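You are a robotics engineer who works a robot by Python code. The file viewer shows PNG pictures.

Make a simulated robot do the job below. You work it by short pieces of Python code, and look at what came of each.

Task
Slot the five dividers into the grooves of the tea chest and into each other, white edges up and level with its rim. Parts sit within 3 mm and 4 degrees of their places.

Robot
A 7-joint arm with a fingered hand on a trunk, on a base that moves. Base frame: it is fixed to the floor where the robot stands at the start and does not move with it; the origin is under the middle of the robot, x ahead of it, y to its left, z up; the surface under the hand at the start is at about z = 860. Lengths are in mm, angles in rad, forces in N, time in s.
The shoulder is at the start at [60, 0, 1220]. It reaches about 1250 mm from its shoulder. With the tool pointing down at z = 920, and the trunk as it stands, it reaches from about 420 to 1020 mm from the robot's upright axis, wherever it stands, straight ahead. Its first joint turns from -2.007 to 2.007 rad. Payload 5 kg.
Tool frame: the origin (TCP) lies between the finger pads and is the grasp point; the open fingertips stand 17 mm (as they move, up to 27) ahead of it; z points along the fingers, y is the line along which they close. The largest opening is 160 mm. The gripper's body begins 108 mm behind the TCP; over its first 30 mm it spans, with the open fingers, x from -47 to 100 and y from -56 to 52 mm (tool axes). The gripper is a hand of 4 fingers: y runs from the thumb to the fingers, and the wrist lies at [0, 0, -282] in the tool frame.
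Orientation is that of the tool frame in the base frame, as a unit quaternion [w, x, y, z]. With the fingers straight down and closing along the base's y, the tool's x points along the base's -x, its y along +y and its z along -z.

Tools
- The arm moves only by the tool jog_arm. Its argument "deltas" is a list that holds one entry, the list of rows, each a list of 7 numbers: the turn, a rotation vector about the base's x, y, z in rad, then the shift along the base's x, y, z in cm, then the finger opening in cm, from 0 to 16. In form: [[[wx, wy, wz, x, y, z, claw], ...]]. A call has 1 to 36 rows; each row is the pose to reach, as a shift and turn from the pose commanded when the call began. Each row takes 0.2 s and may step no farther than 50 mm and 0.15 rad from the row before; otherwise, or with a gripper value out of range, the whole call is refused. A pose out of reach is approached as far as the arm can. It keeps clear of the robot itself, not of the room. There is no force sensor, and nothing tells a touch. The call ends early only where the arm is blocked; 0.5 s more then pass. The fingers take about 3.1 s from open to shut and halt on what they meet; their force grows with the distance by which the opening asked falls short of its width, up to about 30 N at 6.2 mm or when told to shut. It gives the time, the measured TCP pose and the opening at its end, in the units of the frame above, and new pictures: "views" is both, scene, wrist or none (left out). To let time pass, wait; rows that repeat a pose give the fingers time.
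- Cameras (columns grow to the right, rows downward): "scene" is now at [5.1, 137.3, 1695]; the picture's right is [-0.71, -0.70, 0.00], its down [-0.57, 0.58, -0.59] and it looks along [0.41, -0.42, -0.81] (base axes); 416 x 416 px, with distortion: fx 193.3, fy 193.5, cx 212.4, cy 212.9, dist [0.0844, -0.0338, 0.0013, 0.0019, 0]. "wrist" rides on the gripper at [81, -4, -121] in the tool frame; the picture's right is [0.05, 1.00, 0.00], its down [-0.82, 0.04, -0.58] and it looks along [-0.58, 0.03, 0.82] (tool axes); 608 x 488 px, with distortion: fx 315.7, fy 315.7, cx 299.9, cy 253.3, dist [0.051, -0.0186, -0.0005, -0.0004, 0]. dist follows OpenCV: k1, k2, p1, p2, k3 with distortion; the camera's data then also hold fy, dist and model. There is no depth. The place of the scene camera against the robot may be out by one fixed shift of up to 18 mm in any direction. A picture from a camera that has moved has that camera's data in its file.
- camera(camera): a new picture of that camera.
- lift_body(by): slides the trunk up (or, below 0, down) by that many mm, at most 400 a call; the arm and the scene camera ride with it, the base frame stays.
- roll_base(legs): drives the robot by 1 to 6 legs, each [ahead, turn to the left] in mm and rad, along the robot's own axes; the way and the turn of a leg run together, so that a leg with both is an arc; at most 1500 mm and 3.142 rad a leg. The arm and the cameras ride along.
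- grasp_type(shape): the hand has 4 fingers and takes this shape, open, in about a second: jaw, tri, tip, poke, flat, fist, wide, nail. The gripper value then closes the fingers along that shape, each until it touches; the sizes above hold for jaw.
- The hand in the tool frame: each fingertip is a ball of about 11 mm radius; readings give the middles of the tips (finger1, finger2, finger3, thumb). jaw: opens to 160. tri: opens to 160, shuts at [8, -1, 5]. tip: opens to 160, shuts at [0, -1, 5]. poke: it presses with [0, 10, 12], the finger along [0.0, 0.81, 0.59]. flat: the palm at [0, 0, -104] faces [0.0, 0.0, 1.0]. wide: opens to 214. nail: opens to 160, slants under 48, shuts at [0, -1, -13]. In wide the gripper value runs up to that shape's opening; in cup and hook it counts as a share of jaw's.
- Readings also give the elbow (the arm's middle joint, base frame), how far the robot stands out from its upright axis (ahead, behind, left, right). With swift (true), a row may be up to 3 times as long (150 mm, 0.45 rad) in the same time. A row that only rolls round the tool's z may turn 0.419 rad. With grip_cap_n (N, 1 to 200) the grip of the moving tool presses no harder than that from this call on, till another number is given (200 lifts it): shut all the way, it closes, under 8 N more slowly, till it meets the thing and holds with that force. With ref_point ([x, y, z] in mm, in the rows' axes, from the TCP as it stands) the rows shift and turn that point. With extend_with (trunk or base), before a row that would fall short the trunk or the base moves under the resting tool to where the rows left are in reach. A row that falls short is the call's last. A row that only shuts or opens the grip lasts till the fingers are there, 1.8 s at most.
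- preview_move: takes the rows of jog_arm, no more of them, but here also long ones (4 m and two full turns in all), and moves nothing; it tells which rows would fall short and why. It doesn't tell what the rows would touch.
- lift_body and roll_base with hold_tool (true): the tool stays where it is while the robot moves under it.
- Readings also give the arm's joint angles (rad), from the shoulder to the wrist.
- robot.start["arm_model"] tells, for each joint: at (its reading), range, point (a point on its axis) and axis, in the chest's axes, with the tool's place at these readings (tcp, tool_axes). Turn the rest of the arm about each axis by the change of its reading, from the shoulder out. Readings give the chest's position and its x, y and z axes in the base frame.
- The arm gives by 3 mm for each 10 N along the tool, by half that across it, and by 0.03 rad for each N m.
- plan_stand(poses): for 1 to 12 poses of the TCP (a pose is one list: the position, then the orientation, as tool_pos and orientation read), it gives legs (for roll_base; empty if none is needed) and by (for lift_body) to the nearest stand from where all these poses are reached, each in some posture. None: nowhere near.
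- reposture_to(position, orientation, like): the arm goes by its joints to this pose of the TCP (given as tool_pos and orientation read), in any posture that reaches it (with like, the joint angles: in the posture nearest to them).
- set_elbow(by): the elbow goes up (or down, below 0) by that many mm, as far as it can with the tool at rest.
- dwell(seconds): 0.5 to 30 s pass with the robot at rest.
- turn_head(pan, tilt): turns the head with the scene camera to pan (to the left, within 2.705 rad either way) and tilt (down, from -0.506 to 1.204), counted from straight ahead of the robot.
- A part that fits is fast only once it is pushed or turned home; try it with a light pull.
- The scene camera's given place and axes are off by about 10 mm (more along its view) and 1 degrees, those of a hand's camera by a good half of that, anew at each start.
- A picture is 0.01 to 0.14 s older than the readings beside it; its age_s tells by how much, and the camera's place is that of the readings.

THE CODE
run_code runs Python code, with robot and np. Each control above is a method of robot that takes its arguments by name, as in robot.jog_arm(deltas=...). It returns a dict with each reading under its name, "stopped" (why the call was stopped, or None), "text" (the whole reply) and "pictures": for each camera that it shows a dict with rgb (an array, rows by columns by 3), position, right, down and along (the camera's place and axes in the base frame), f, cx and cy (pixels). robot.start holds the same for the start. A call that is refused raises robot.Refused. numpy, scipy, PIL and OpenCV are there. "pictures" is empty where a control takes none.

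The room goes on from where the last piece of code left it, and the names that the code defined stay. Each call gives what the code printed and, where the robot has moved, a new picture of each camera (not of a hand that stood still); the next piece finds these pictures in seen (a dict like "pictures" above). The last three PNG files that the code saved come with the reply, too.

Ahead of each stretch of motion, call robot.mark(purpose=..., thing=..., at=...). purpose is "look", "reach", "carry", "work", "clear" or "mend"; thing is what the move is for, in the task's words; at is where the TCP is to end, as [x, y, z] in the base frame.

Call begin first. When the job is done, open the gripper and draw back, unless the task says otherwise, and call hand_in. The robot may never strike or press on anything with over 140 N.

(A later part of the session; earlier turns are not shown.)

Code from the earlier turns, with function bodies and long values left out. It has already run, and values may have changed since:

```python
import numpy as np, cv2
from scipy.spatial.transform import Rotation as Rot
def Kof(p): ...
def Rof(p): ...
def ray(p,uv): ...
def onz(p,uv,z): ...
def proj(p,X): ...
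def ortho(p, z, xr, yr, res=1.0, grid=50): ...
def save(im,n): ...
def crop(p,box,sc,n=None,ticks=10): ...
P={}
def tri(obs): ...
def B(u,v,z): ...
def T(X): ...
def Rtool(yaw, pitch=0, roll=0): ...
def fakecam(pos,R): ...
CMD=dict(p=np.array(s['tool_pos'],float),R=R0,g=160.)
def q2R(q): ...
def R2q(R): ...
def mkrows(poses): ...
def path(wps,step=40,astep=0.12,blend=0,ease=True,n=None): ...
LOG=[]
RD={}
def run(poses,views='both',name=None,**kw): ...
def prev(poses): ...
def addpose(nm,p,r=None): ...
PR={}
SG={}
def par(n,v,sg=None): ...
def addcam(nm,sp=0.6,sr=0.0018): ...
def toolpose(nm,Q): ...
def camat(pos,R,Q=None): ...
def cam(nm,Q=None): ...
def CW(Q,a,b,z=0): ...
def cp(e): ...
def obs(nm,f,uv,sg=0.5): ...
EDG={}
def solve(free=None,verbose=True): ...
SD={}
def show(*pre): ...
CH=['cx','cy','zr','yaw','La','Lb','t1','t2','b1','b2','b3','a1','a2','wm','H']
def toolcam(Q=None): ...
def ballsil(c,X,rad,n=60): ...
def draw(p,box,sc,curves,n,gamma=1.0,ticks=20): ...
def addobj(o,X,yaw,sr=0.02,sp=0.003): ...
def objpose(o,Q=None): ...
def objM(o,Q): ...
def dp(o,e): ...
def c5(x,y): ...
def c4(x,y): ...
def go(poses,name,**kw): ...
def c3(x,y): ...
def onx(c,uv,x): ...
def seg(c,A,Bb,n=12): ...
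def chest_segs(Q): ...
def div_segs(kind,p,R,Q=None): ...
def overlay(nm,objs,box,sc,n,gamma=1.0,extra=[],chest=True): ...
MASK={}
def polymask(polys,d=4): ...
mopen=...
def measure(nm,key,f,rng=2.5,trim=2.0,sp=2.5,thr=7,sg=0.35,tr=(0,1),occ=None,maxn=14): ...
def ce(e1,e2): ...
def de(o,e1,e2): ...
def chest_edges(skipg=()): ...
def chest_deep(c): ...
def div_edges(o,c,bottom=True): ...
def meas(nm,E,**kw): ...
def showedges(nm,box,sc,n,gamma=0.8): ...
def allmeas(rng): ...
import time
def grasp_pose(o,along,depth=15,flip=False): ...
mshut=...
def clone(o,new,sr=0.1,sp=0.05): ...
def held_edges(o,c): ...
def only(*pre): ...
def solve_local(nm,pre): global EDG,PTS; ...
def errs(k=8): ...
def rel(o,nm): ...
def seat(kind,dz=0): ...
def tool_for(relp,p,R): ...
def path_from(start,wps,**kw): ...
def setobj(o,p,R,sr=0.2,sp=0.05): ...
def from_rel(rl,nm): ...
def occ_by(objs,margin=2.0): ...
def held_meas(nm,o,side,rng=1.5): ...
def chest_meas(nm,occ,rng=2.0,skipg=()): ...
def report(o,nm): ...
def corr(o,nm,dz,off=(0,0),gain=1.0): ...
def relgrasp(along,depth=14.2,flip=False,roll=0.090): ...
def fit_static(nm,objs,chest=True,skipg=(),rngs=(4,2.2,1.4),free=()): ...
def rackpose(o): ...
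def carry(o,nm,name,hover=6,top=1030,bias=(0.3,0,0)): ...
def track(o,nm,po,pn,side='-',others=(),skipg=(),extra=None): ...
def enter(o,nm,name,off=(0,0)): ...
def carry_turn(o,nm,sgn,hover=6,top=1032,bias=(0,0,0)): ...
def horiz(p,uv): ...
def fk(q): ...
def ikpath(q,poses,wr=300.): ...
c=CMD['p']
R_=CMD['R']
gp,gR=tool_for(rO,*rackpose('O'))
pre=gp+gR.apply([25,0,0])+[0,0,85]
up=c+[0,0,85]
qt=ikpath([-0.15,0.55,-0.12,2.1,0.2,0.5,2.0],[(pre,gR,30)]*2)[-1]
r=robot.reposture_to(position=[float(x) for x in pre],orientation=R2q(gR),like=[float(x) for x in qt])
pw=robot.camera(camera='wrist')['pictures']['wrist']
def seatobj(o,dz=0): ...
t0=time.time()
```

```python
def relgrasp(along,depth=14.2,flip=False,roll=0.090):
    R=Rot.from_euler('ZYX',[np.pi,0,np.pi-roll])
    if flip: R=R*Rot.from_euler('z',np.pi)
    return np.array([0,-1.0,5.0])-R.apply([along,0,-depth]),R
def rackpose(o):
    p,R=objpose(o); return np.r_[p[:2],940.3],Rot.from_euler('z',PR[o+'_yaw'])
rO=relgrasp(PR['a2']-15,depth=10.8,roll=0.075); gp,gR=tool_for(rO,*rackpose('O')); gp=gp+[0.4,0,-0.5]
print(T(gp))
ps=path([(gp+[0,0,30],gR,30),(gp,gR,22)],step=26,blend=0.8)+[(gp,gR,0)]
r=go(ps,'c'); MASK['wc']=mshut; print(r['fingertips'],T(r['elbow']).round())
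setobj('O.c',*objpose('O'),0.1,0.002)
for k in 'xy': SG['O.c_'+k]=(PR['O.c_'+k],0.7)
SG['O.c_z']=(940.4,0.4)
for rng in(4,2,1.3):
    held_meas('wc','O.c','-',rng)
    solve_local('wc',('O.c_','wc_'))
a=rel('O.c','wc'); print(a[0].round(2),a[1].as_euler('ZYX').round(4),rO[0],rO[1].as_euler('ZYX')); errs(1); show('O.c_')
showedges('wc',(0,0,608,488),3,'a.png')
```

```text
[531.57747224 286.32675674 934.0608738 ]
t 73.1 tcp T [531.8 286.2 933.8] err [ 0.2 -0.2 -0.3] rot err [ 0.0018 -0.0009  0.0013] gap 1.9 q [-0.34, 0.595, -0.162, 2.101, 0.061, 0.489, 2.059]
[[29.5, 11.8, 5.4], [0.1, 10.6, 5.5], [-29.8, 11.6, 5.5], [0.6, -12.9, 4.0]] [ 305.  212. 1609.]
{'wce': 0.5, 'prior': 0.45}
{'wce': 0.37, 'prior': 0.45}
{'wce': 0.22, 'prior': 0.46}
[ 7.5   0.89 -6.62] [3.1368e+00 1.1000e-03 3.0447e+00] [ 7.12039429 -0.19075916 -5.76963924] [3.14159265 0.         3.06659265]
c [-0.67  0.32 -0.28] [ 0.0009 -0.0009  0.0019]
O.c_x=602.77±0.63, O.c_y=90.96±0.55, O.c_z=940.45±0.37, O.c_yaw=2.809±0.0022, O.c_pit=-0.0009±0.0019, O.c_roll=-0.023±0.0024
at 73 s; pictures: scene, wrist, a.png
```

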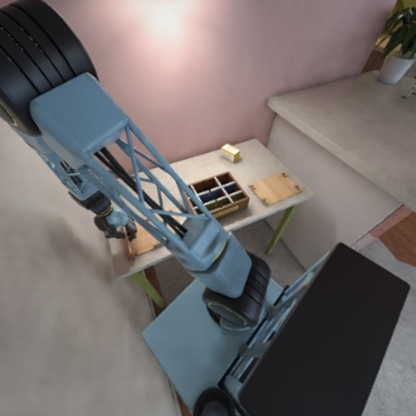

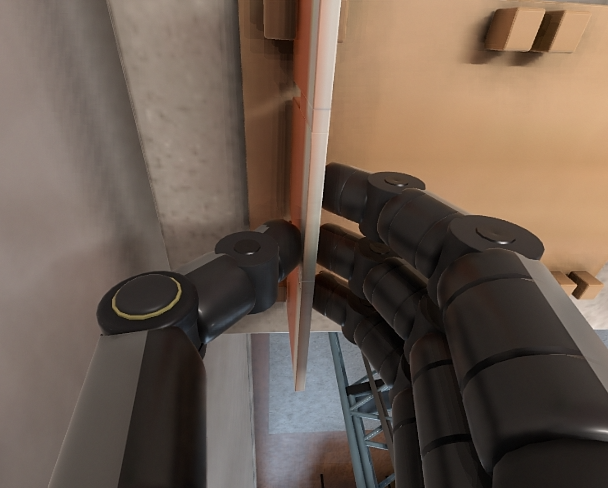

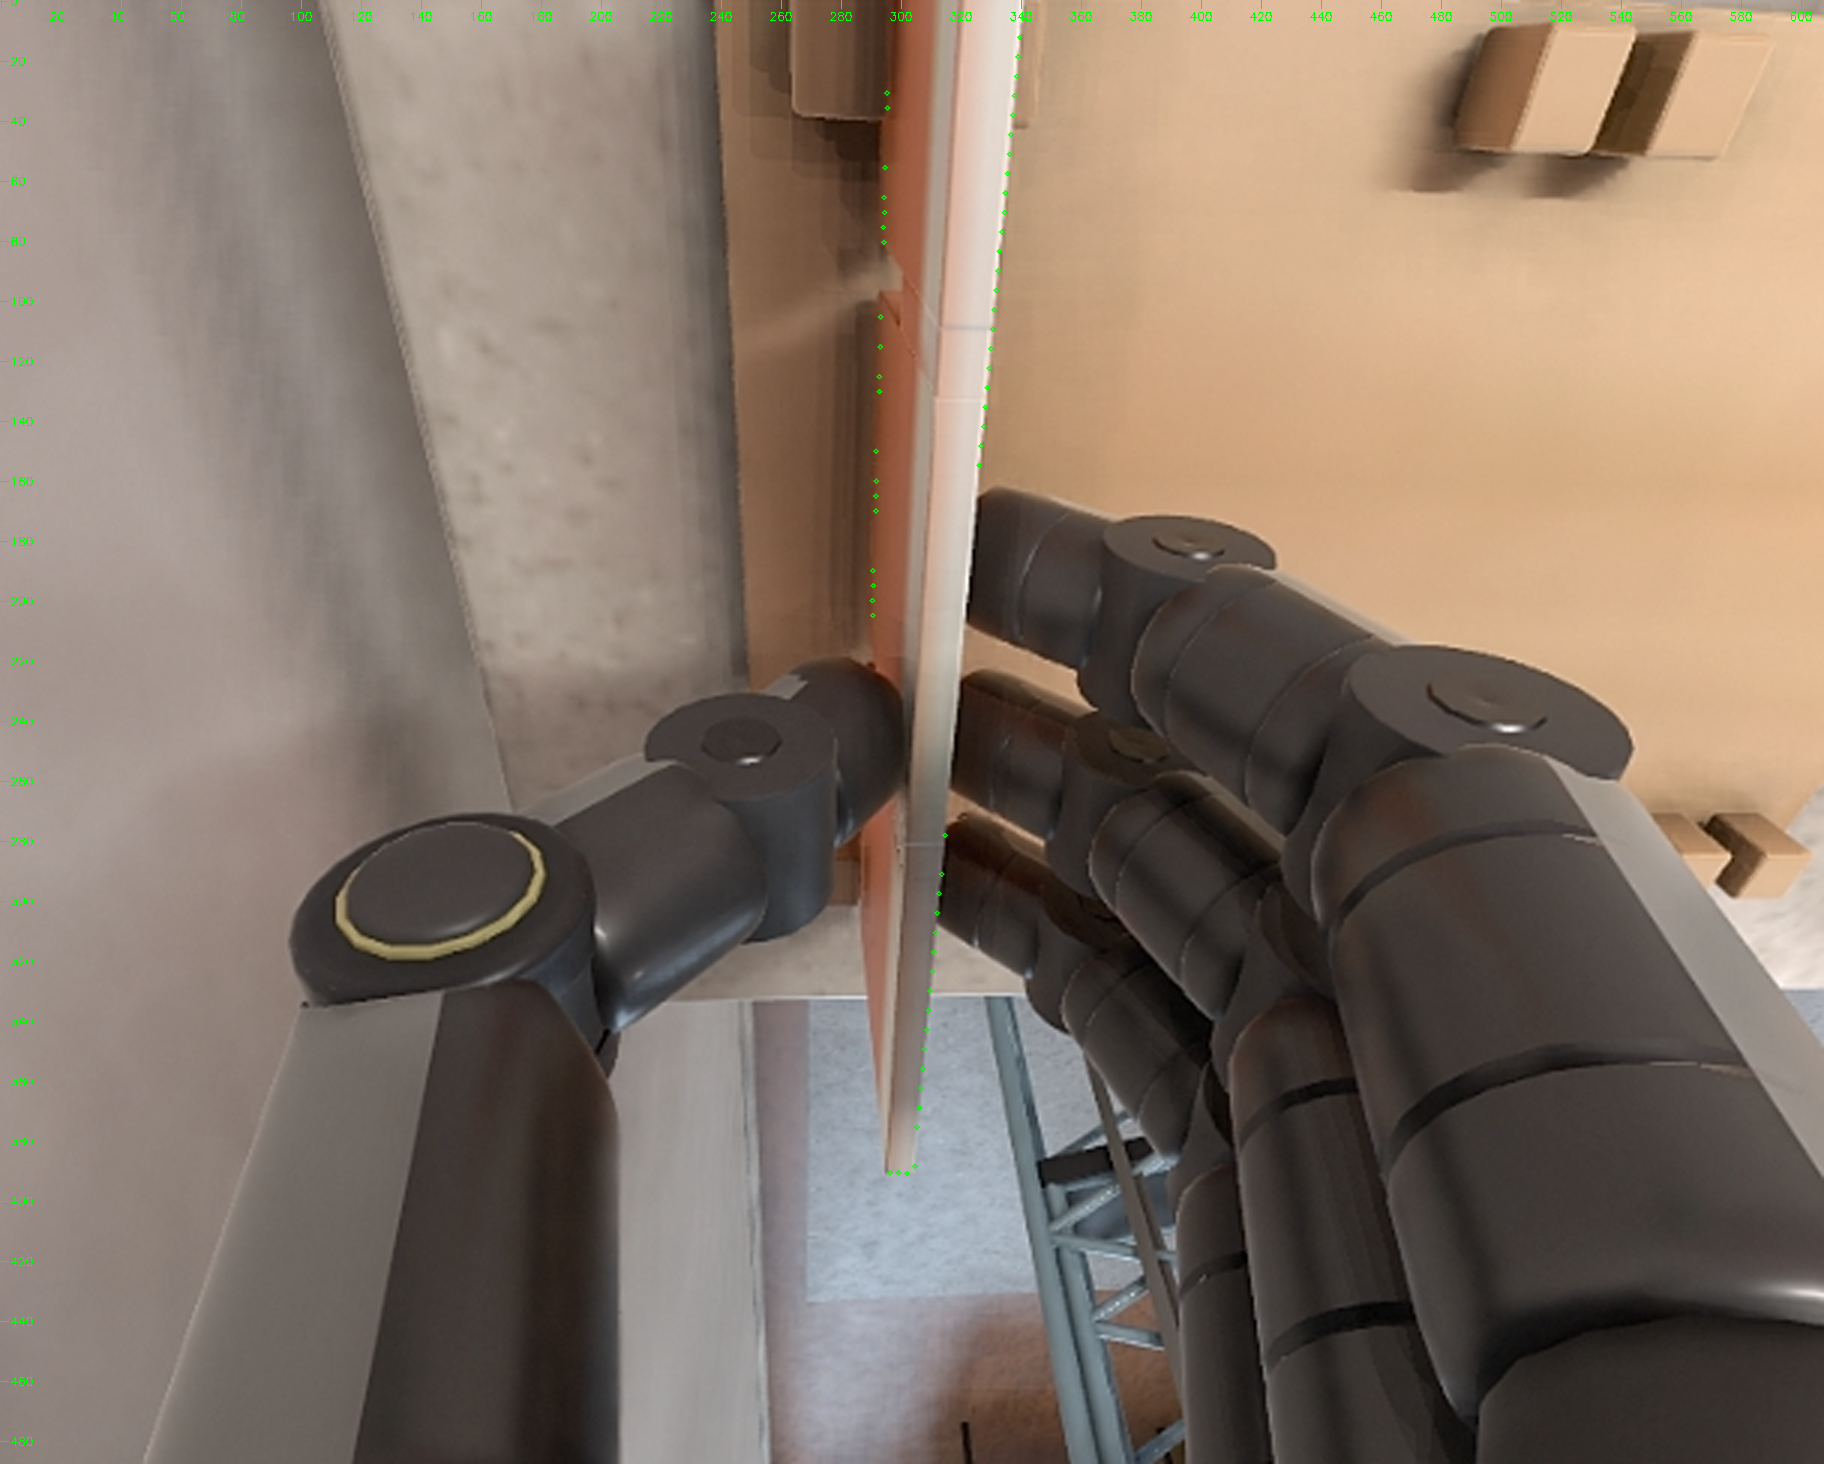

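```python
def seam(nm,r0,cols,w=4):
    g=P[nm]['rgb'][int(r0)-w:int(r0)+w+1,cols[0]:cols[1]].astype(float).mean((1,2))
    x=np.arange(len(g)); k=np.r_[0,1,len(g)-2,len(g)-1]; d=g-np.polyval(np.polyfit(x[k],g[k],1),x); j=np.argmax(np.abs(d[1:-1]))+1; d=np.clip(d*np.sign(d[j]),0,None)
    sl=slice(j-1,j+2); return int(r0)-w+(d[sl]*x[sl]).sum()/d[sl].sum(), d[j]
par('wsl',7.3,0.3)
def add_seams(nm,o,L):
    for e,r0,cols in L:
        rr,amp=seam(nm,r0,cols); uv=np.array([(cols[0]+cols[1]-1)/2,rr]); f=de(o,e+',-t/2,0',e+',t/2,0'); A,Bb=f(PR)
        u2=proj(cam(nm),[A,Bb]); tg=(u2[1]-u2[0]); tg/=np.linalg.norm(tg)
        print(e,round(rr,2),'amp',round(amp,1),'model',u2.mean(0).round(2))
        EDG[(nm,o+' seam'+e)]=(nm,f,np.array([0.5]),uv[None],np.array([[-tg[1],tg[0]]]),0.3)
add_seams('wc','O.c',[('a1-wsl/2',109,(316,328)),('a1+wsl/2',133,(314,326)),('a2-wsl/2',281,(304,312))])
solve_local('wc',('O.c_','wc_','wsl'))
a=rel('O.c','wc'); print(a[0].round(2),a[1].as_euler('ZYX').round(4),PR['wsl']); show('O.c_')
psO=carry_turn('O.c','wc',+1,top=1034,bias=(0,0,0.5)); prev(psO)
qq=ikpath(RD['c']['joint angles'],psO)
for (p,R,g),q in list(zip(psO,qq))[::2]:
    pts=p+R.apply([[115,0,0],[-101,0,0],[105,50,-130],[105,-50,-130],[0,-80,-55],[40,70,-55]])
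    print(T(p).round(),'max v',T(pts)[:,1].max().round(),'elbow',T(fk(q)[2][3]).round(),'wrist',T(fk(q)[2][5])[1].round())
print(qq[-1].round(2))
```

```text
a1-wsl/2 108.84 amp 16.9 model [321.04 112.2 ]
a1+wsl/2 133.0 amp 8.5 model [319.22 135.13]
a2-wsl/2 280.9 amp 13.3 model [307.65 282.14]
{'wce': 0.22, 'prior': 0.62}
[ 8.43  0.85 -7.01] [3.1369e+00 2.5000e-03 3.0451e+00] 7.557640298152937
O.c_x=603.29±0.47, O.c_y=90.82±0.57, O.c_z=940.57±0.36, O.c_yaw=2.8088±0.0021, O.c_pit=-0.0017±0.0018, O.c_roll=-0.0226±0.0024
28 every row is in reach
fingertips at the last pose, as now bent (base frame): [[473.0, -333.0, 1009.0], [501.0, -344.0, 1009.0], [529.0, -354.0, 1009.0], [492.0, -366.0, 1009.0]]
[532. 286. 949.] max v 370.0 elbow [ 297.  207. 1617.] wrist 308.0
[532. 286. 996.] max v 370.0 elbow [ 270.  189. 1640.] wrist 308.0
[ 532.  280. 1034.] max v 363.0 elbow [ 250.  166. 1658.] wrist 301.0
[ 536.  251. 1034.] max v 346.0 elbow [ 252.  143. 1664.] wrist 269.0
[ 540.  213. 1034.] max v 325.0 elbow [ 253.  115. 1670.] wrist 228.0
[ 546.  169. 1034.] max v 288.0 elbow [ 254.   84. 1676.] wrist 179.0
[ 552.  120. 1034.] max v 238.0 elbow [ 255.   51. 1679.] wrist 125.0
[ 558.   69. 1034.] max v 184.0 elbow [ 256.   16. 1679.] wrist 67.0
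[ 564.   17. 1034.] max v 129.0 elbow [ 257.  -21. 1677.] wrist 9.0
[ 570.  -33. 1034.] max v 77.0 elbow [ 258.  -58. 1672.] wrist -47.0
[ 575.  -79. 1034.] max v 21.0 elbow [ 258.  -95. 1664.] wrist -99.0
[ 580. -119. 1034.] max v -37.0 elbow [ 257. -130. 1654.] wrist -143.0
[ 584. -152. 1029.] max v -81.0 elbow [ 258. -163. 1641.] wrist -178.0
[ 586. -169. 1018.] max v -104.0 elbow [ 263. -185. 1629.] wrist -196.0
[ 1.2   0.55  0.58  2.04 -0.32  0.69 -1.64]
at 73 s; pictures: scene, wrist
```

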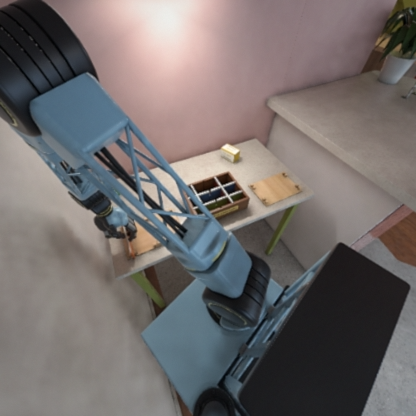

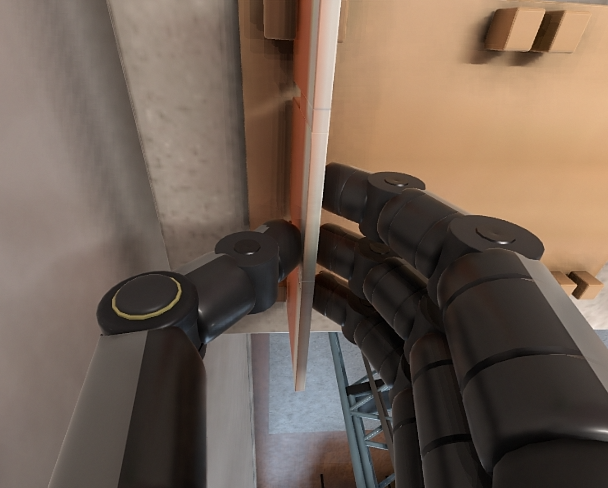

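```python
fp,_=tool_for(rel('O.c','wc'),*seat('O',0))
robot.mark(purpose='carry',thing='orange divider',at=fp.round().tolist())
r=go(psO,'d'); MASK['wd']=mshut
OTH=['Y.S','G.S','R.S','Bl.S']; SK=('b1','a1','b3','a2')
def trackO(o,nm,po,pn):
    setobj(o,*from_rel(rel(po,pn),nm),0.1,0.003)
    add_seams(nm,o,[('a1-wsl/2',109,(318,329)),('a1+wsl/2',133,(316,327)),('a2-wsl/2',281,(305,313))])
    for rng in(4,2,1.3):
        held_meas(nm,o,'-',rng); chest_meas(nm,[o]+OTH,rng,SK)
        for k in OTH: meas(nm,div_edges(k,cam(nm),bottom=False),rng=rng,occ=occ_by([o]+[x for x in OTH if x!=k]),sg=1.0)
        solve_local(nm,(o+'_',nm+'_'))
    report(o,nm); a=rel(o,nm); print('rel',a[0].round(2),a[1].as_euler('ZYX').round(4)); errs(1)
trackO('O.d','wd','O.c','wc')
showedges('wd',(0,0,608,488),3,'a.png')
```

```text
t 79.1 tcp T [ 587.9 -168.1 1013.8] err [ 1.9  0.6 -0.1] rot err [-0.0033  0.0006  0.0003] gap 2.8 q [1.197, 0.55, 0.585, 2.039, -0.325, 0.689, -1.639]
a1-wsl/2 108.71 amp 4.0 model [321.28 108.89]
a1+wsl/2 132.24 amp 11.4 model [319.37 132.95]
a2-wsl/2 281.67 amp 6.9 model [307.72 280.97]
{'wde': 0.24, 'prior': 0.76}
{'wde': 0.15, 'prior': 0.76}
{'wde': 0.15, 'prior': 0.76}
top mid [ 0.8   0.1  81.45]; bot -end [ 0.87 -0.74  6.63]; bot +end [ 0.87 -1.05  6.82]; ypr [-0.0014 -0.0009 -0.0134]
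rel [ 8.74  1.04 -7.83] [3.1383 0.0046 3.0321]
d [ 1.03 -0.37 -0.63] [0.0001 0.001  0.0001]
at 79 s; pictures: scene, wrist, a.png
```

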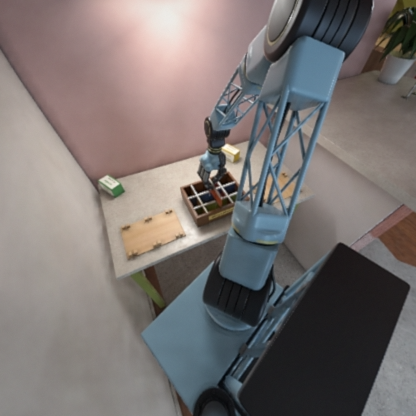

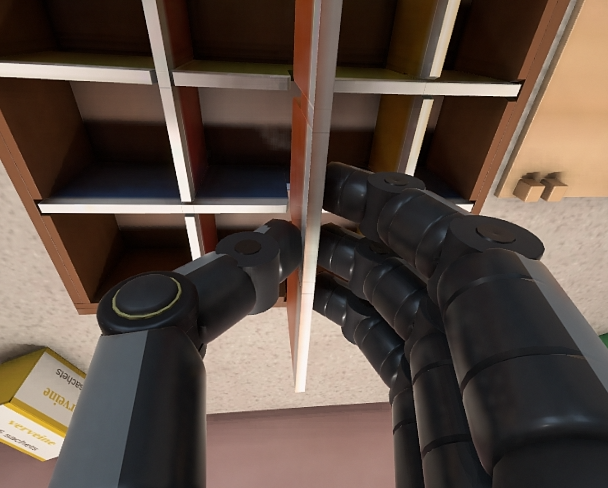

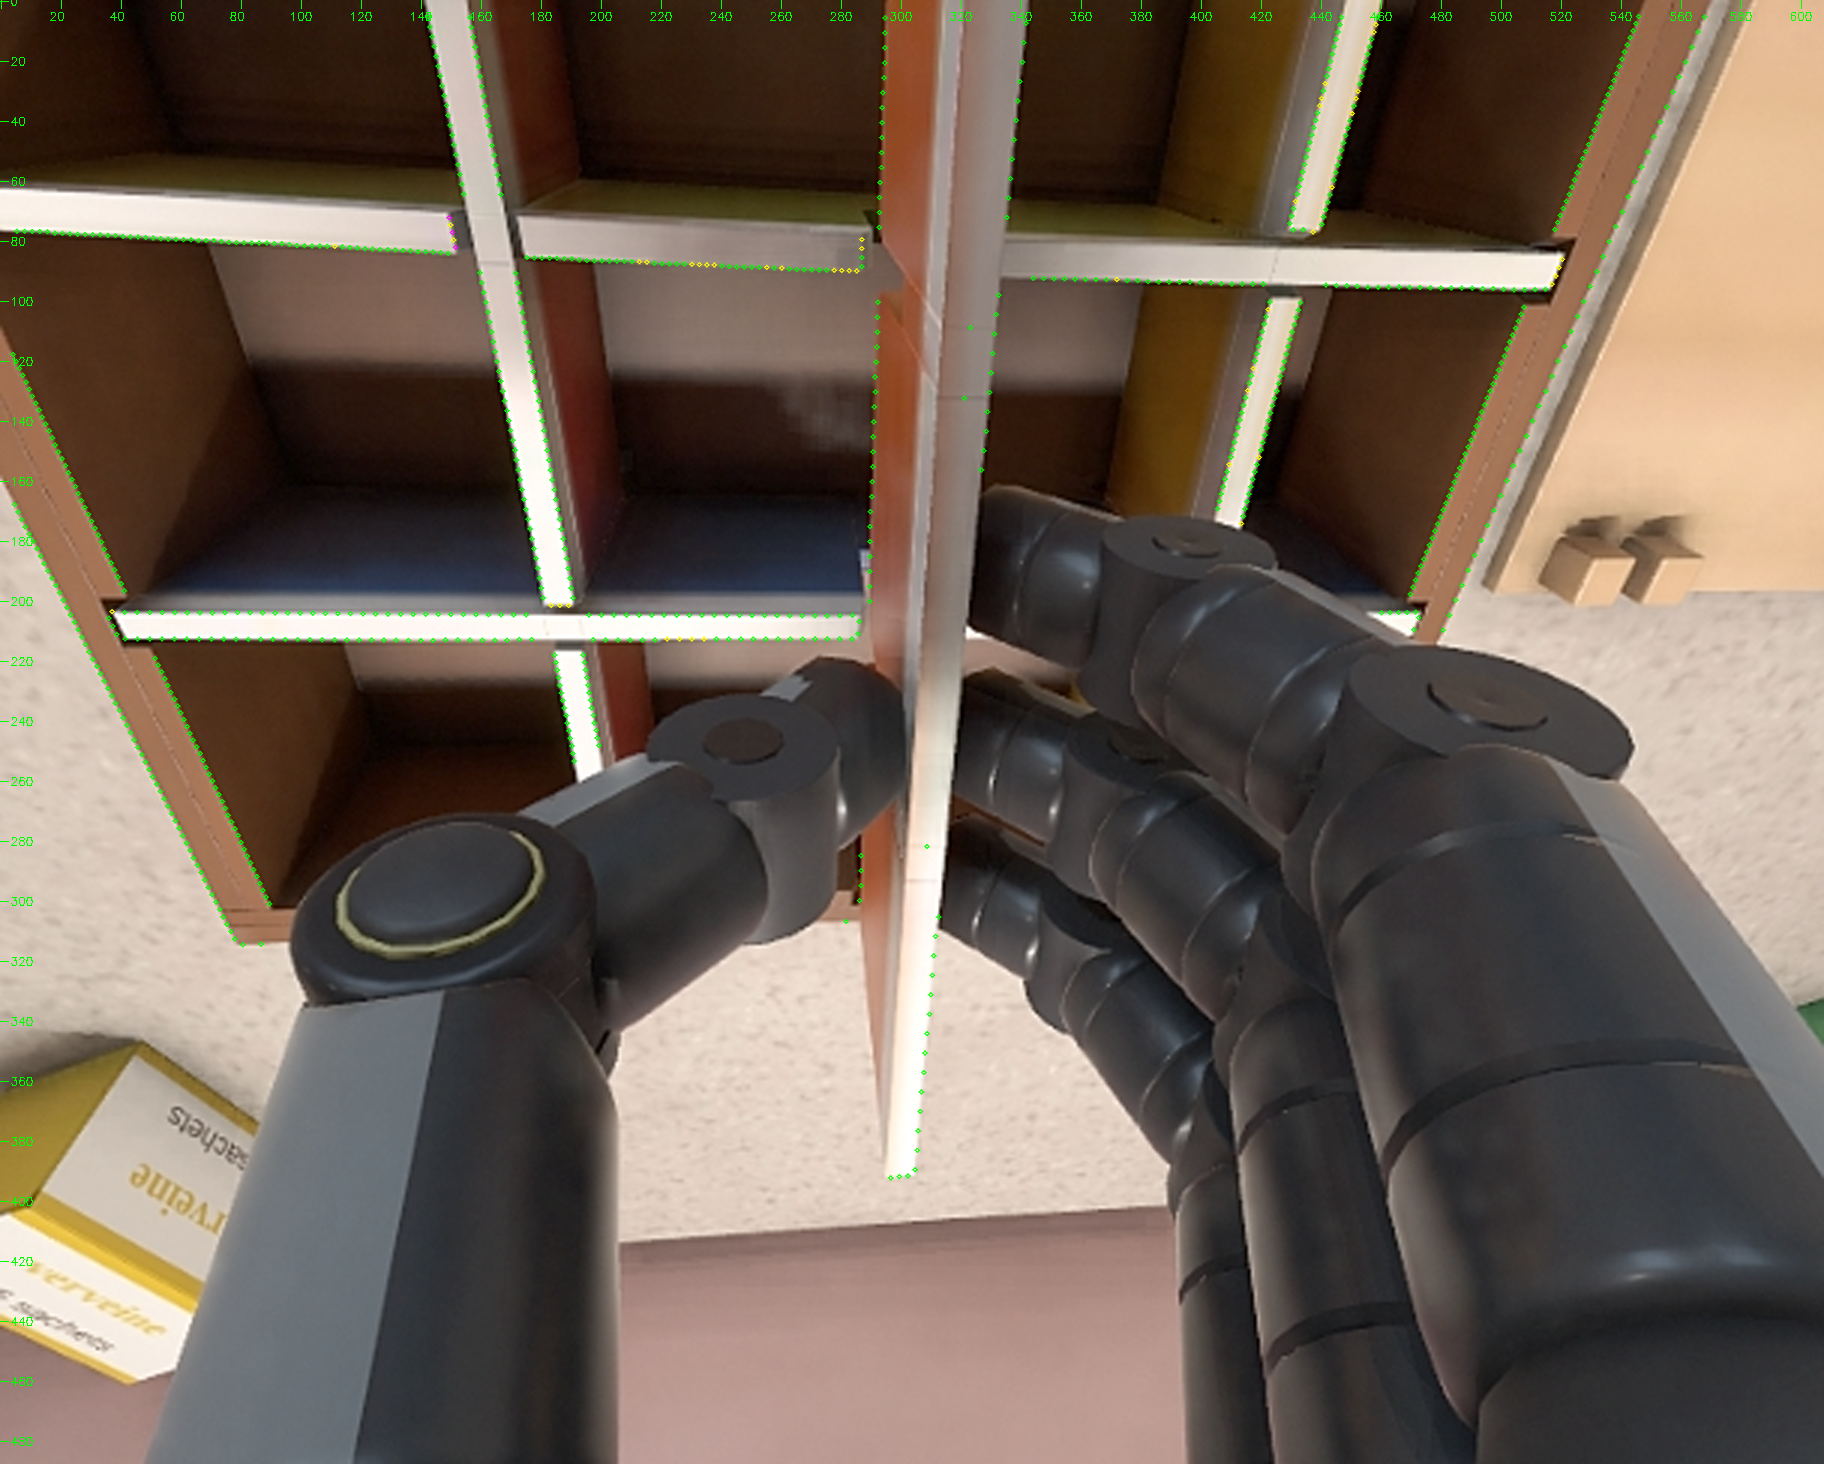

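```python
enter('O.d','wd','e',off=(-0.2,-0.1))
trackO('O.e','we','O.d','wd')
def tcp_chest(nm):
    p,R=toolpose(nm,PR); return Rot.from_euler('z',PR['yaw']).inv().apply(p+R.apply([0,-1,5])-CW(PR,0,0)).round(2)
print('tips middle in chest frame',tcp_chest('we'))
showedges('we',(0,0,608,488),2,'a.png')
```

```text
t 80.7 tcp T [ 585.9 -167.8  985.1] err [0.5 1.5 2.3] rot err [-0.0009 -0.001  -0.0012] gap 2.8 q [1.183, 0.6, 0.56, 2.044, -0.346, 0.642, -1.632]
a1-wsl/2 108.75 amp 5.0 model [322.26 108.36]
a1+wsl/2 132.25 amp 10.7 model [320.28 132.62]
a2-wsl/2 281.64 amp 8.4 model [308.13 281.67]
{'wee': 0.3, 'prior': 1.25}
{'wee': 0.2, 'prior': 1.23}
{'wee': 0.2, 'prior': 1.23}
top mid [ 0.08  0.55 50.46]; bot -end [  0.12   0.32 -24.33]; bot +end [  0.12   0.18 -24.21]; ypr [-0.0006 -0.0006 -0.0039]
rel [ 8.59  1.11 -7.41] [3.1378 0.0084 3.0281]
e [ 0.74  0.29 -0.17] [ 0.0012  0.0036 -0.0007]
tips middle in chest frame [ 8.56 14.72 37.83]
at 81 s; pictures: scene, wrist, a.png
```

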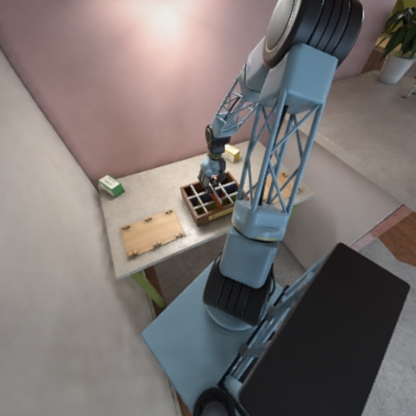

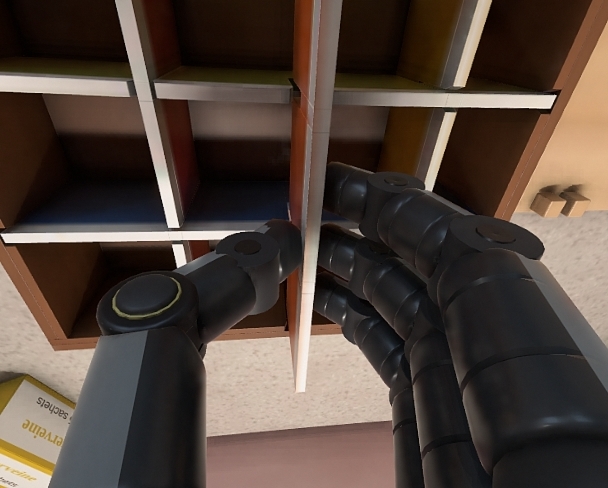

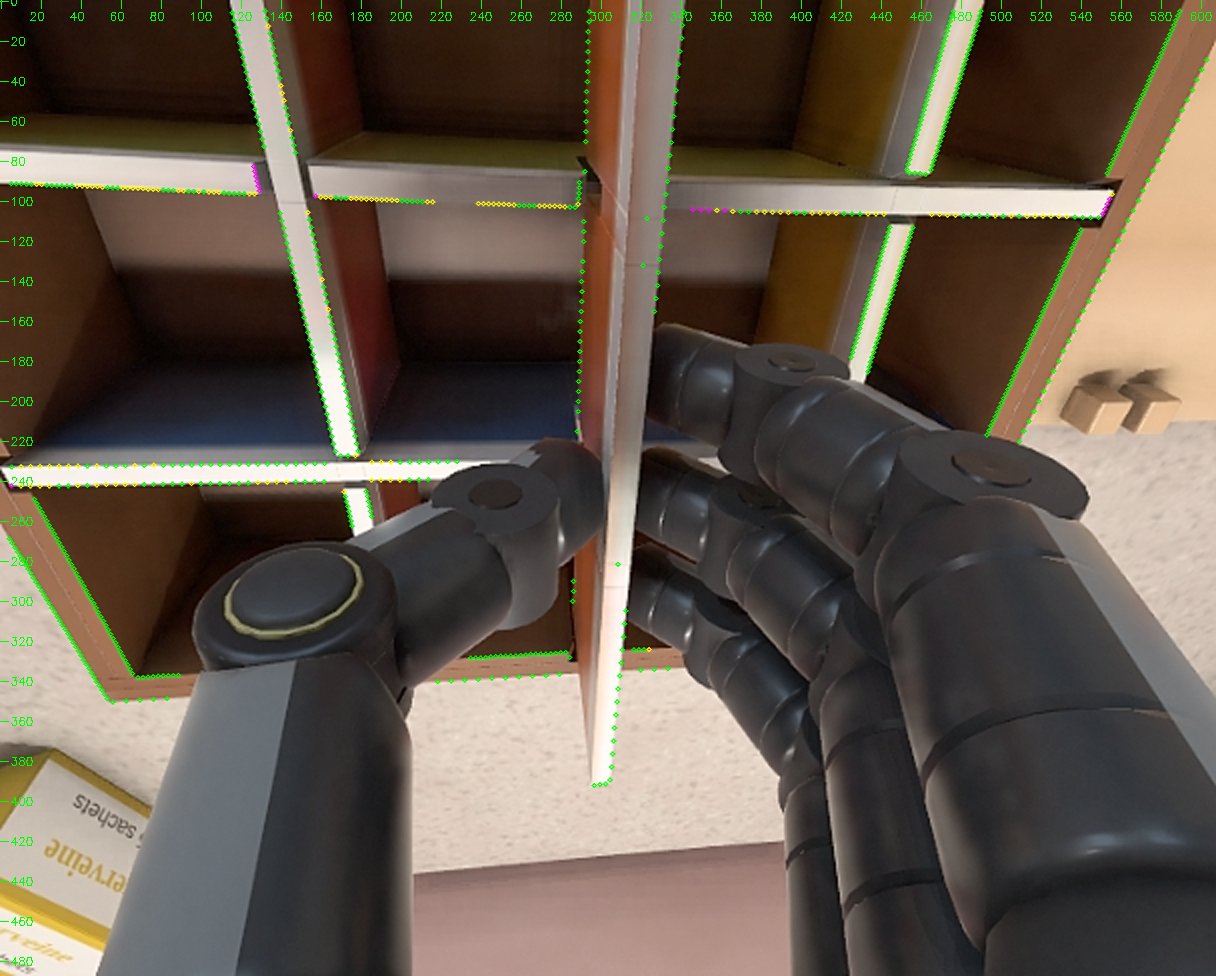

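```python
ip,iR=corr('O.e','we',13,off=(-0.6,-0.1),gain=0.9)
iR=Rot.from_rotvec(0.5*(iR*CMD['R'].inv()).as_rotvec())*CMD['R']
r=go(path([(ip,iR,0)],n=5),'f'); MASK['wf']=mshut
trackO('O.f','wf','O.d','wd')
print('tips middle in chest frame',tcp_chest('wf'),r['fingertips'])
crop(P['wf'],(150,140,450,400),5,'a.png',20)
```

```text
t 82.1 tcp T [ 584.6 -169.8  944.7] err [-0.6  0.4 -0.6] rot err [-0.0013 -0.0032  0.0003] gap 2.4 q [1.154, 0.66, 0.517, 2.051, -0.384, 0.576, -1.613]
a1-wsl/2 108.83 amp 3.8 model [322.26 108.36]
a1+wsl/2 132.26 amp 10.3 model [320.28 132.62]
a2-wsl/2 281.53 amp 7.9 model [308.13 281.67]
{'wfe': 0.27, 'prior': 1.5}
{'wfe': 0.27, 'prior': 1.5}
{'wfe': 0.26, 'prior': 1.53}
top mid [-0.18 -0.81 12.11]; bot -end [  0.17  -0.79 -63.12]; bot +end [  0.16  -0.94 -62.13]; ypr [-0.0007 -0.0046 -0.0008]
rel [ 8.52  1.3  -7.32] [3.1371 0.0125 3.0301]
f [ 0.68 -0.75 -0.97] [ 0.0003  0.0035 -0.0013]
tips middle in chest frame [ 8.24 13.16 -0.46] [[29.7, 9.8, 6.3], [0.1, 10.6, 5.5], [-29.8, 11.6, 5.5], [-0.4, -11.9, 2.8]]
at 82 s; pictures: scene, wrist, a.png
```

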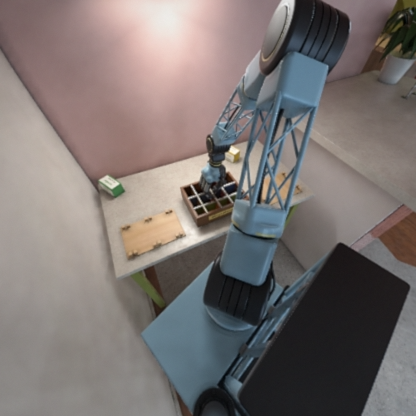

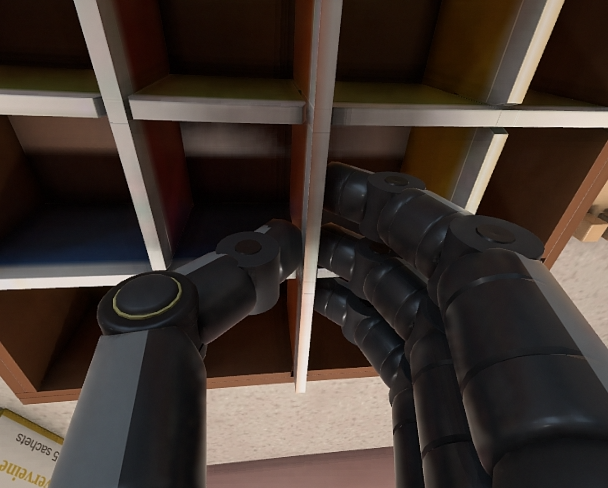

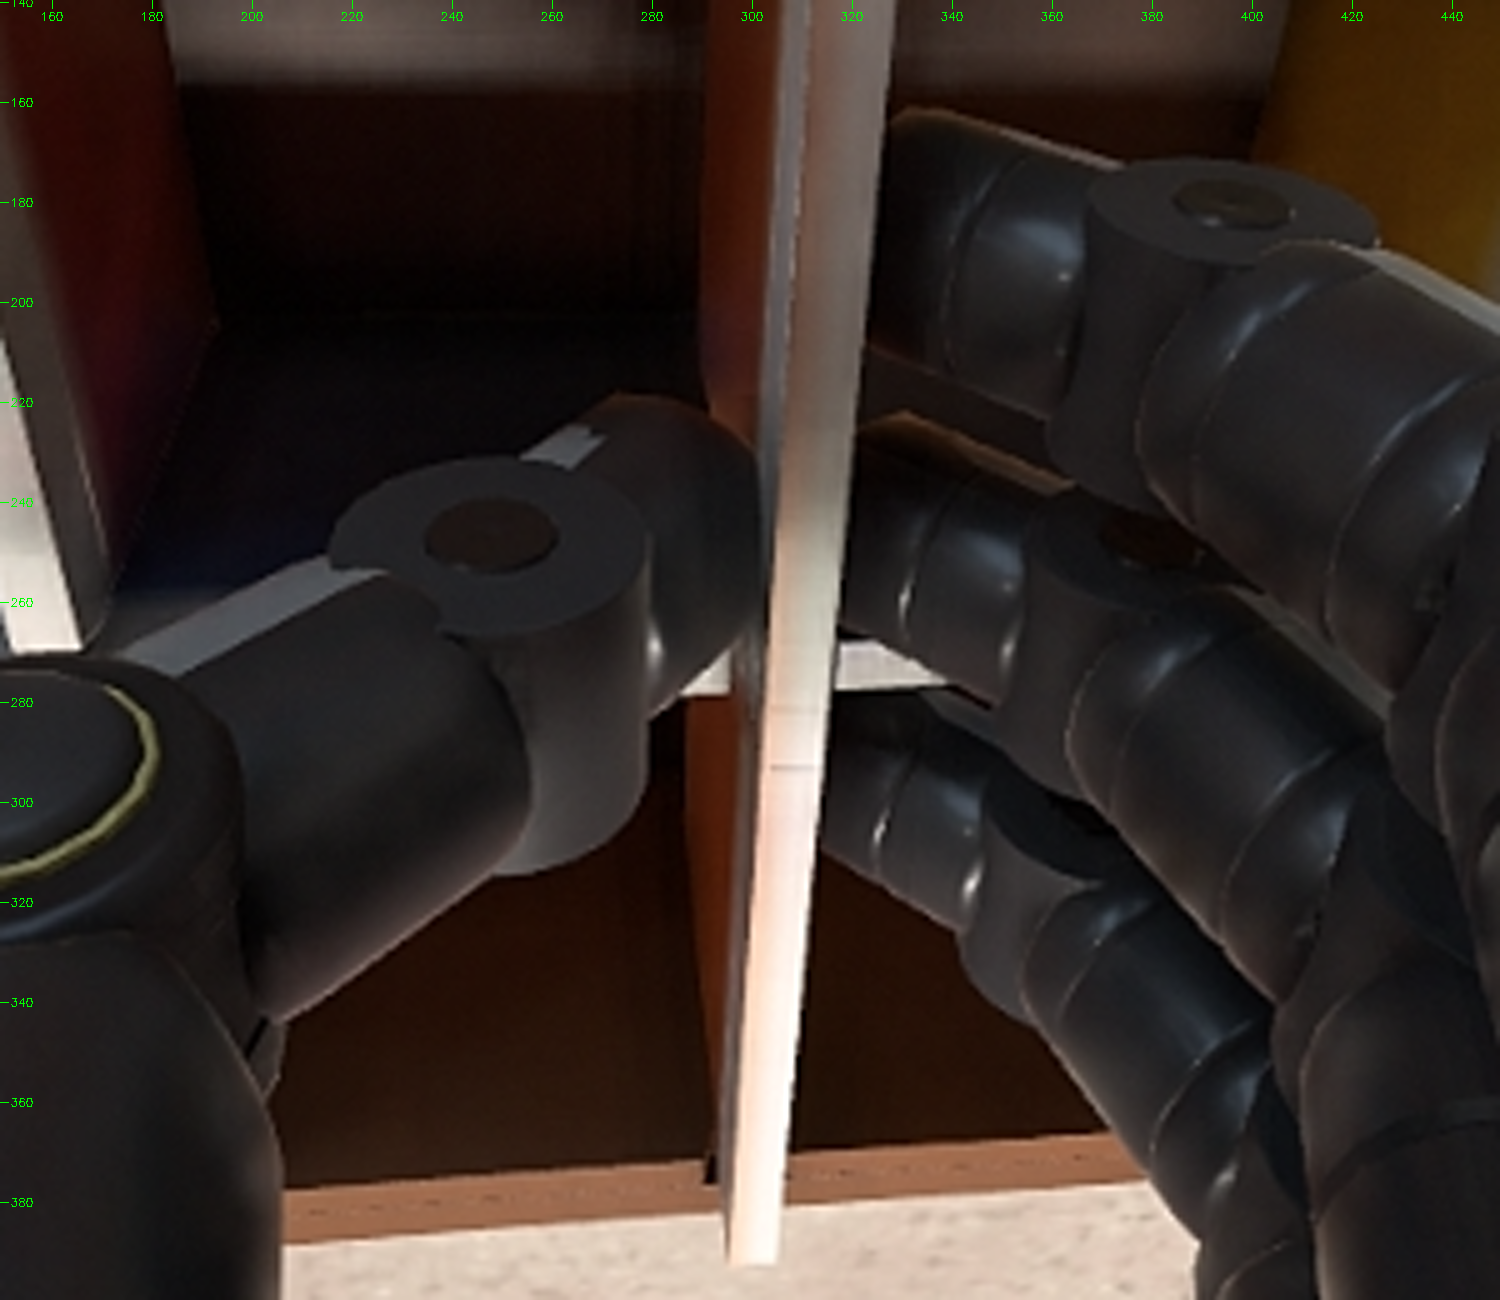

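```python
ip,iR=corr('O.f','wf',0.5,off=(-0.7,-0.2),gain=1.0)
r=go(path([(ip,CMD['R'],0)],n=3),'g'); MASK['wg']=mshut
trackO('O.g','wg','O.d','wd')
print('tips middle in chest frame',tcp_chest('wg'),r['fingertips'])
crop(P['wg'],(0,0,608,488),3,'a.png',20)
```

```text
t 83.1 tcp T [ 585.5 -170.6  934.6] err [ 0.3 -1.5  0.9] rot err [-0.0032 -0.0027 -0.0036] gap 2.4 q [1.141, 0.675, 0.503, 2.051, -0.396, 0.555, -1.602]
a1-wsl/2 108.7 amp 4.9 model [322.26 108.36]
a1+wsl/2 132.26 amp 9.1 model [320.28 132.62]
a2-wsl/2 281.45 amp 7.7 model [308.13 281.67]
{'wge': 0.26, 'prior': 1.14}
{'wge': 0.24, 'prior': 1.23}
{'wge': 0.2, 'prior': 1.16}
top mid [-0.5  -0.35  2.06]; bot -end [  0.11  -0.74 -73.53]; bot +end [  0.1   -0.64 -71.8 ]; ypr [ 0.0005 -0.0081 -0.0045]
rel [ 8.63  1.26 -7.61] [3.1342 0.0118 3.0276]
g [ 0.99 -0.98  0.38] [-0.0022  0.0003 -0.0031]
tips middle in chest frame [  8.07  13.68 -10.76] [[29.7, 9.8, 6.3], [0.1, 10.6, 5.5], [-29.8, 11.6, 5.5], [-0.4, -11.9, 2.8]]
at 83 s; pictures: scene, wrist, a.png
```

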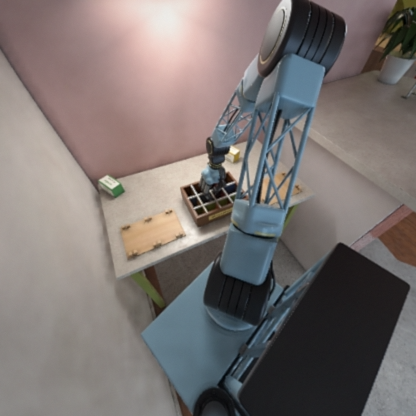

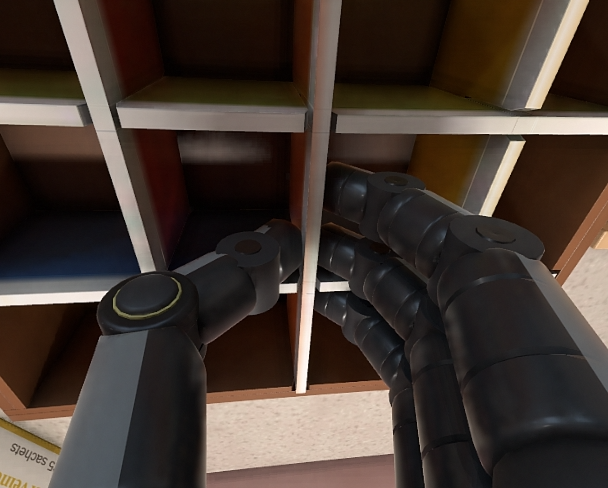

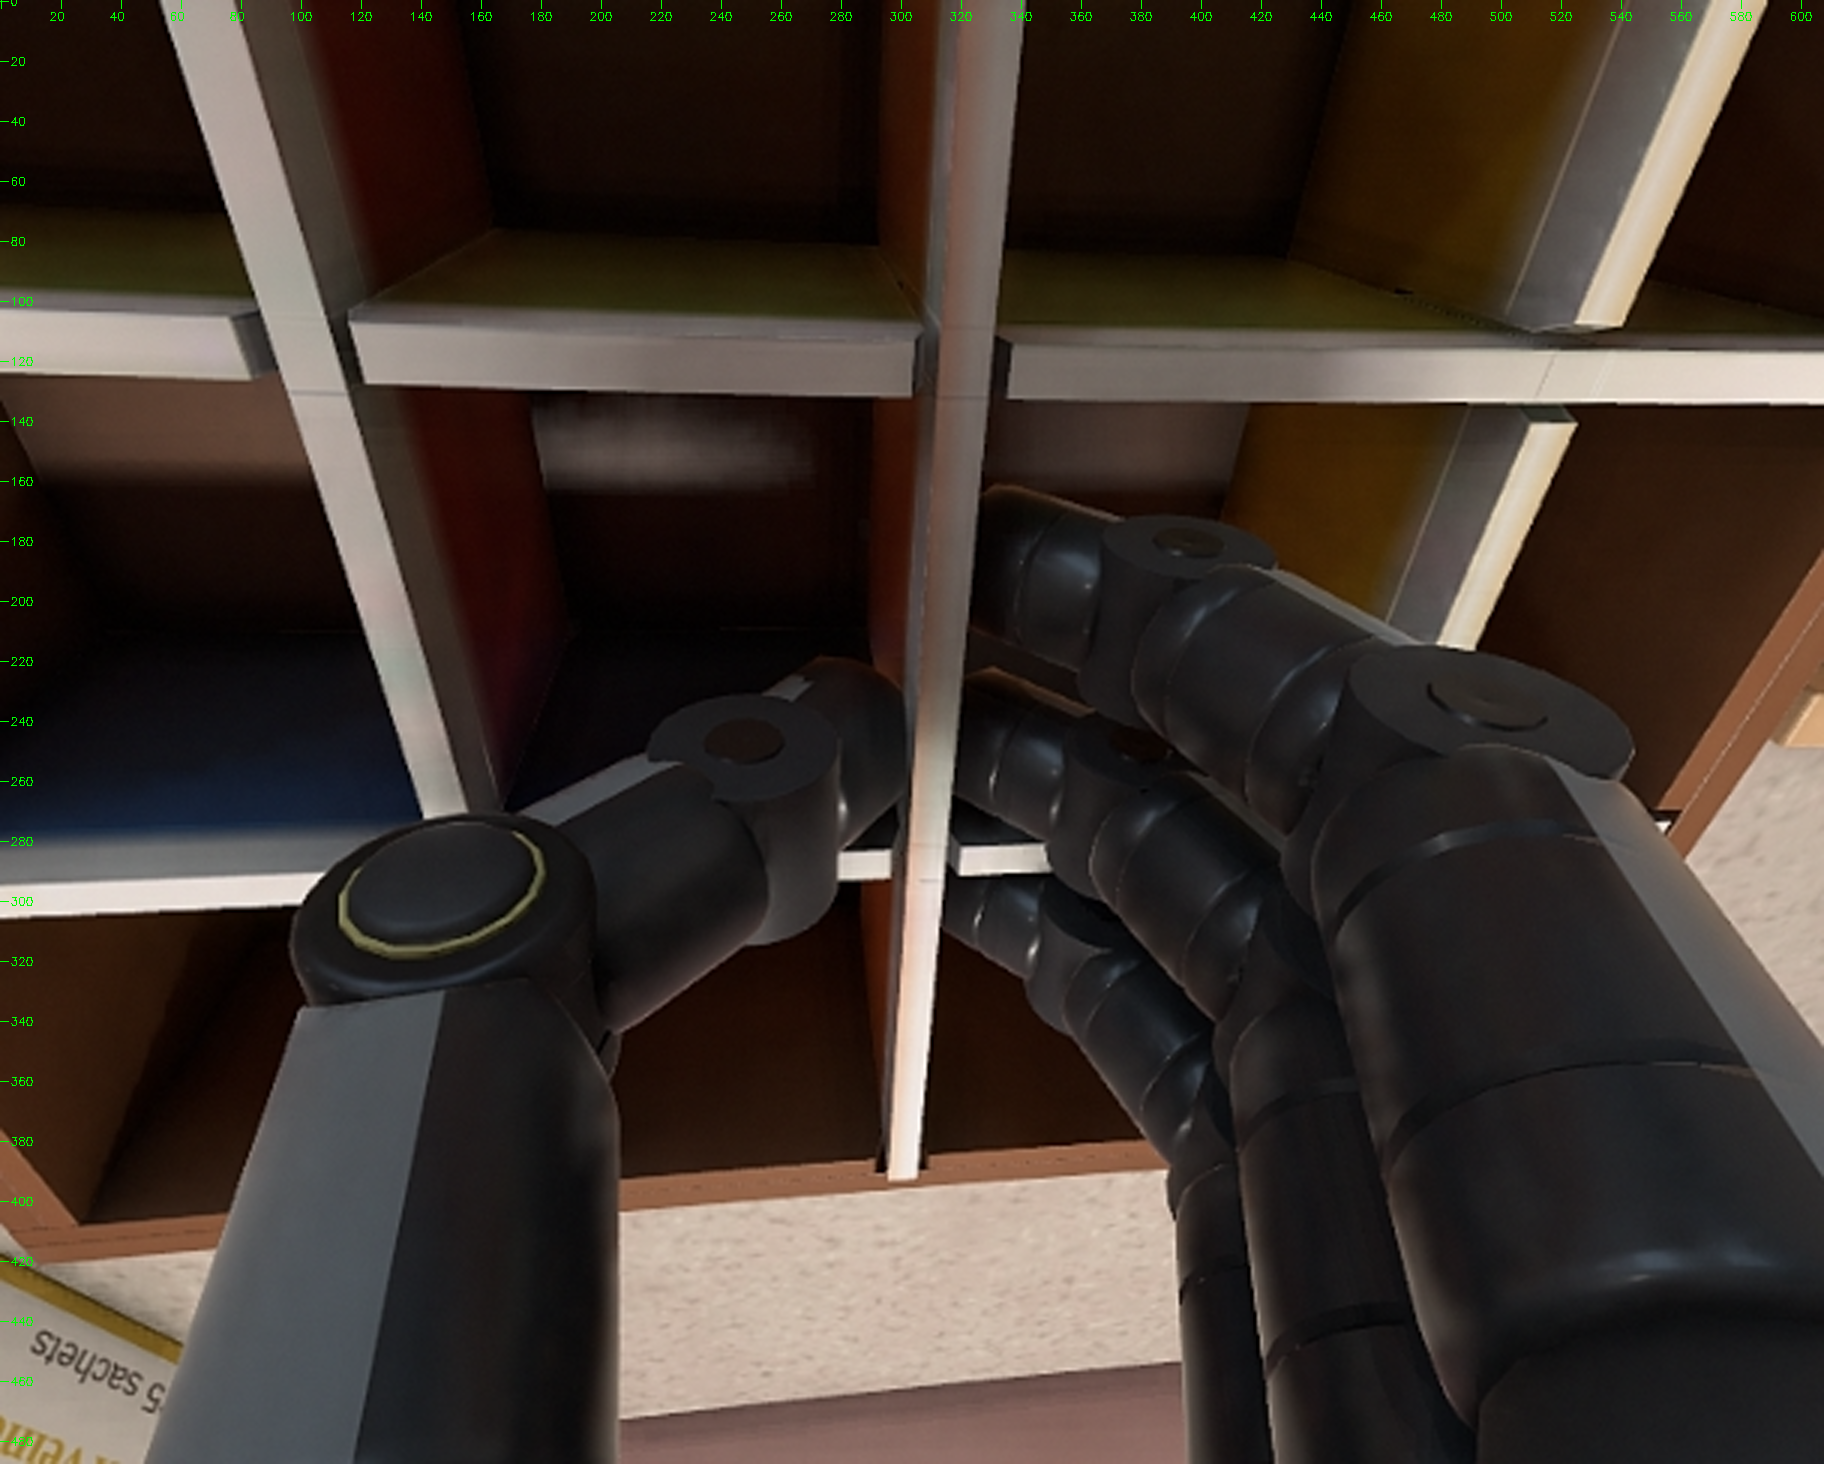

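```python
c=CMD['p']; R_=CMD['R']; da=CW(PR,-0.6,0)-CW(PR,0,0)
pe,Re=B(518,-176,1072),Rtool(PR['yaw'])
robot.mark(purpose='clear',thing='orange divider',at=pe.round().tolist())
ps=[(c,R_,17),(c+da+[0,0,7],R_,17),(c+da+[0,0,20],R_,18),(c+da+[0,0,42],R_,24)]
ps+=path_from(ps[-1],[(pe,Re,160)],n=9)+[(pe,Re,160)]
r=go(ps,'h'); MASK['wh']=mopen
ALL=OTH+['O.S']; seatobj('O.S')
for o in OTH: seatobj(o)
for k in list(EDG):
    if k[1].split(' ')[0] in ALL: del EDG[k]
fit_static('wh',ALL,free=ALL,skipg=('b1','b2','b3','a1','a2'),rngs=(3,2,1.3))
for o in ALL: print(o,end=' '); report(o,'wh'); print('   sd z',round(SD[o+'_z'],2))
crop(P['wh'],(50,30,540,350),3,'a.png',20); showedges('wh',(50,30,540,350),3,'b.png')
```

```text
t 87.4 tcp T [ 519.2 -175.9 1071.6] err [ 1.2 -0.3 -0.4] rot err [ 0.0043  0.0013 -0.0035] gap 88.9 q [1.286, 0.34, 0.625, 2.185, -0.304, 0.703, -1.672]
{'whe': 0.49, 'prior': 0.43}
{'whe': 0.26, 'prior': 0.41}
{'whe': 0.21, 'prior': 0.39}
Y.S top mid [-0.33 -0.21  0.07]; bot -end [ -0.31  -0.2  -74.7 ]; bot +end [ -0.31  -0.17 -74.63]; ypr [ 0.0002 -0.0003  0.0002]
   sd z 0.59
G.S top mid [-0.32  0.19  0.32]; bot -end [ -0.36   0.14 -74.33]; bot +end [ -0.36   0.29 -74.49]; ypr [0.0005 0.0006 0.0004]
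   sd z 0.31
R.S top mid [0.33 0.23 0.22]; bot -end [  0.32   0.16 -74.5 ]; bot +end [  0.32   0.29 -74.53]; ypr [ 0.0006  0.0001 -0.0001]
   sd z 0.74
Bl.S top mid [-0.05  0.11 -0.29]; bot -end [-7.000e-02 -6.000e-02 -7.498e+01]; bot +end [-7.000e-02  2.000e-01 -7.507e+01]; ypr [ 0.0009  0.0003 -0.0005]
   sd z 1.32
O.S top mid [-0.53 -0.46  0.27]; bot -end [ -0.51  -0.49 -74.49]; bot +end [ -0.51  -0.44 -74.43]; ypr [ 0.0003 -0.0003 -0.    ]
   sd z 0.76
at 88 s; pictures: scene, wrist, a.png, b.png
```

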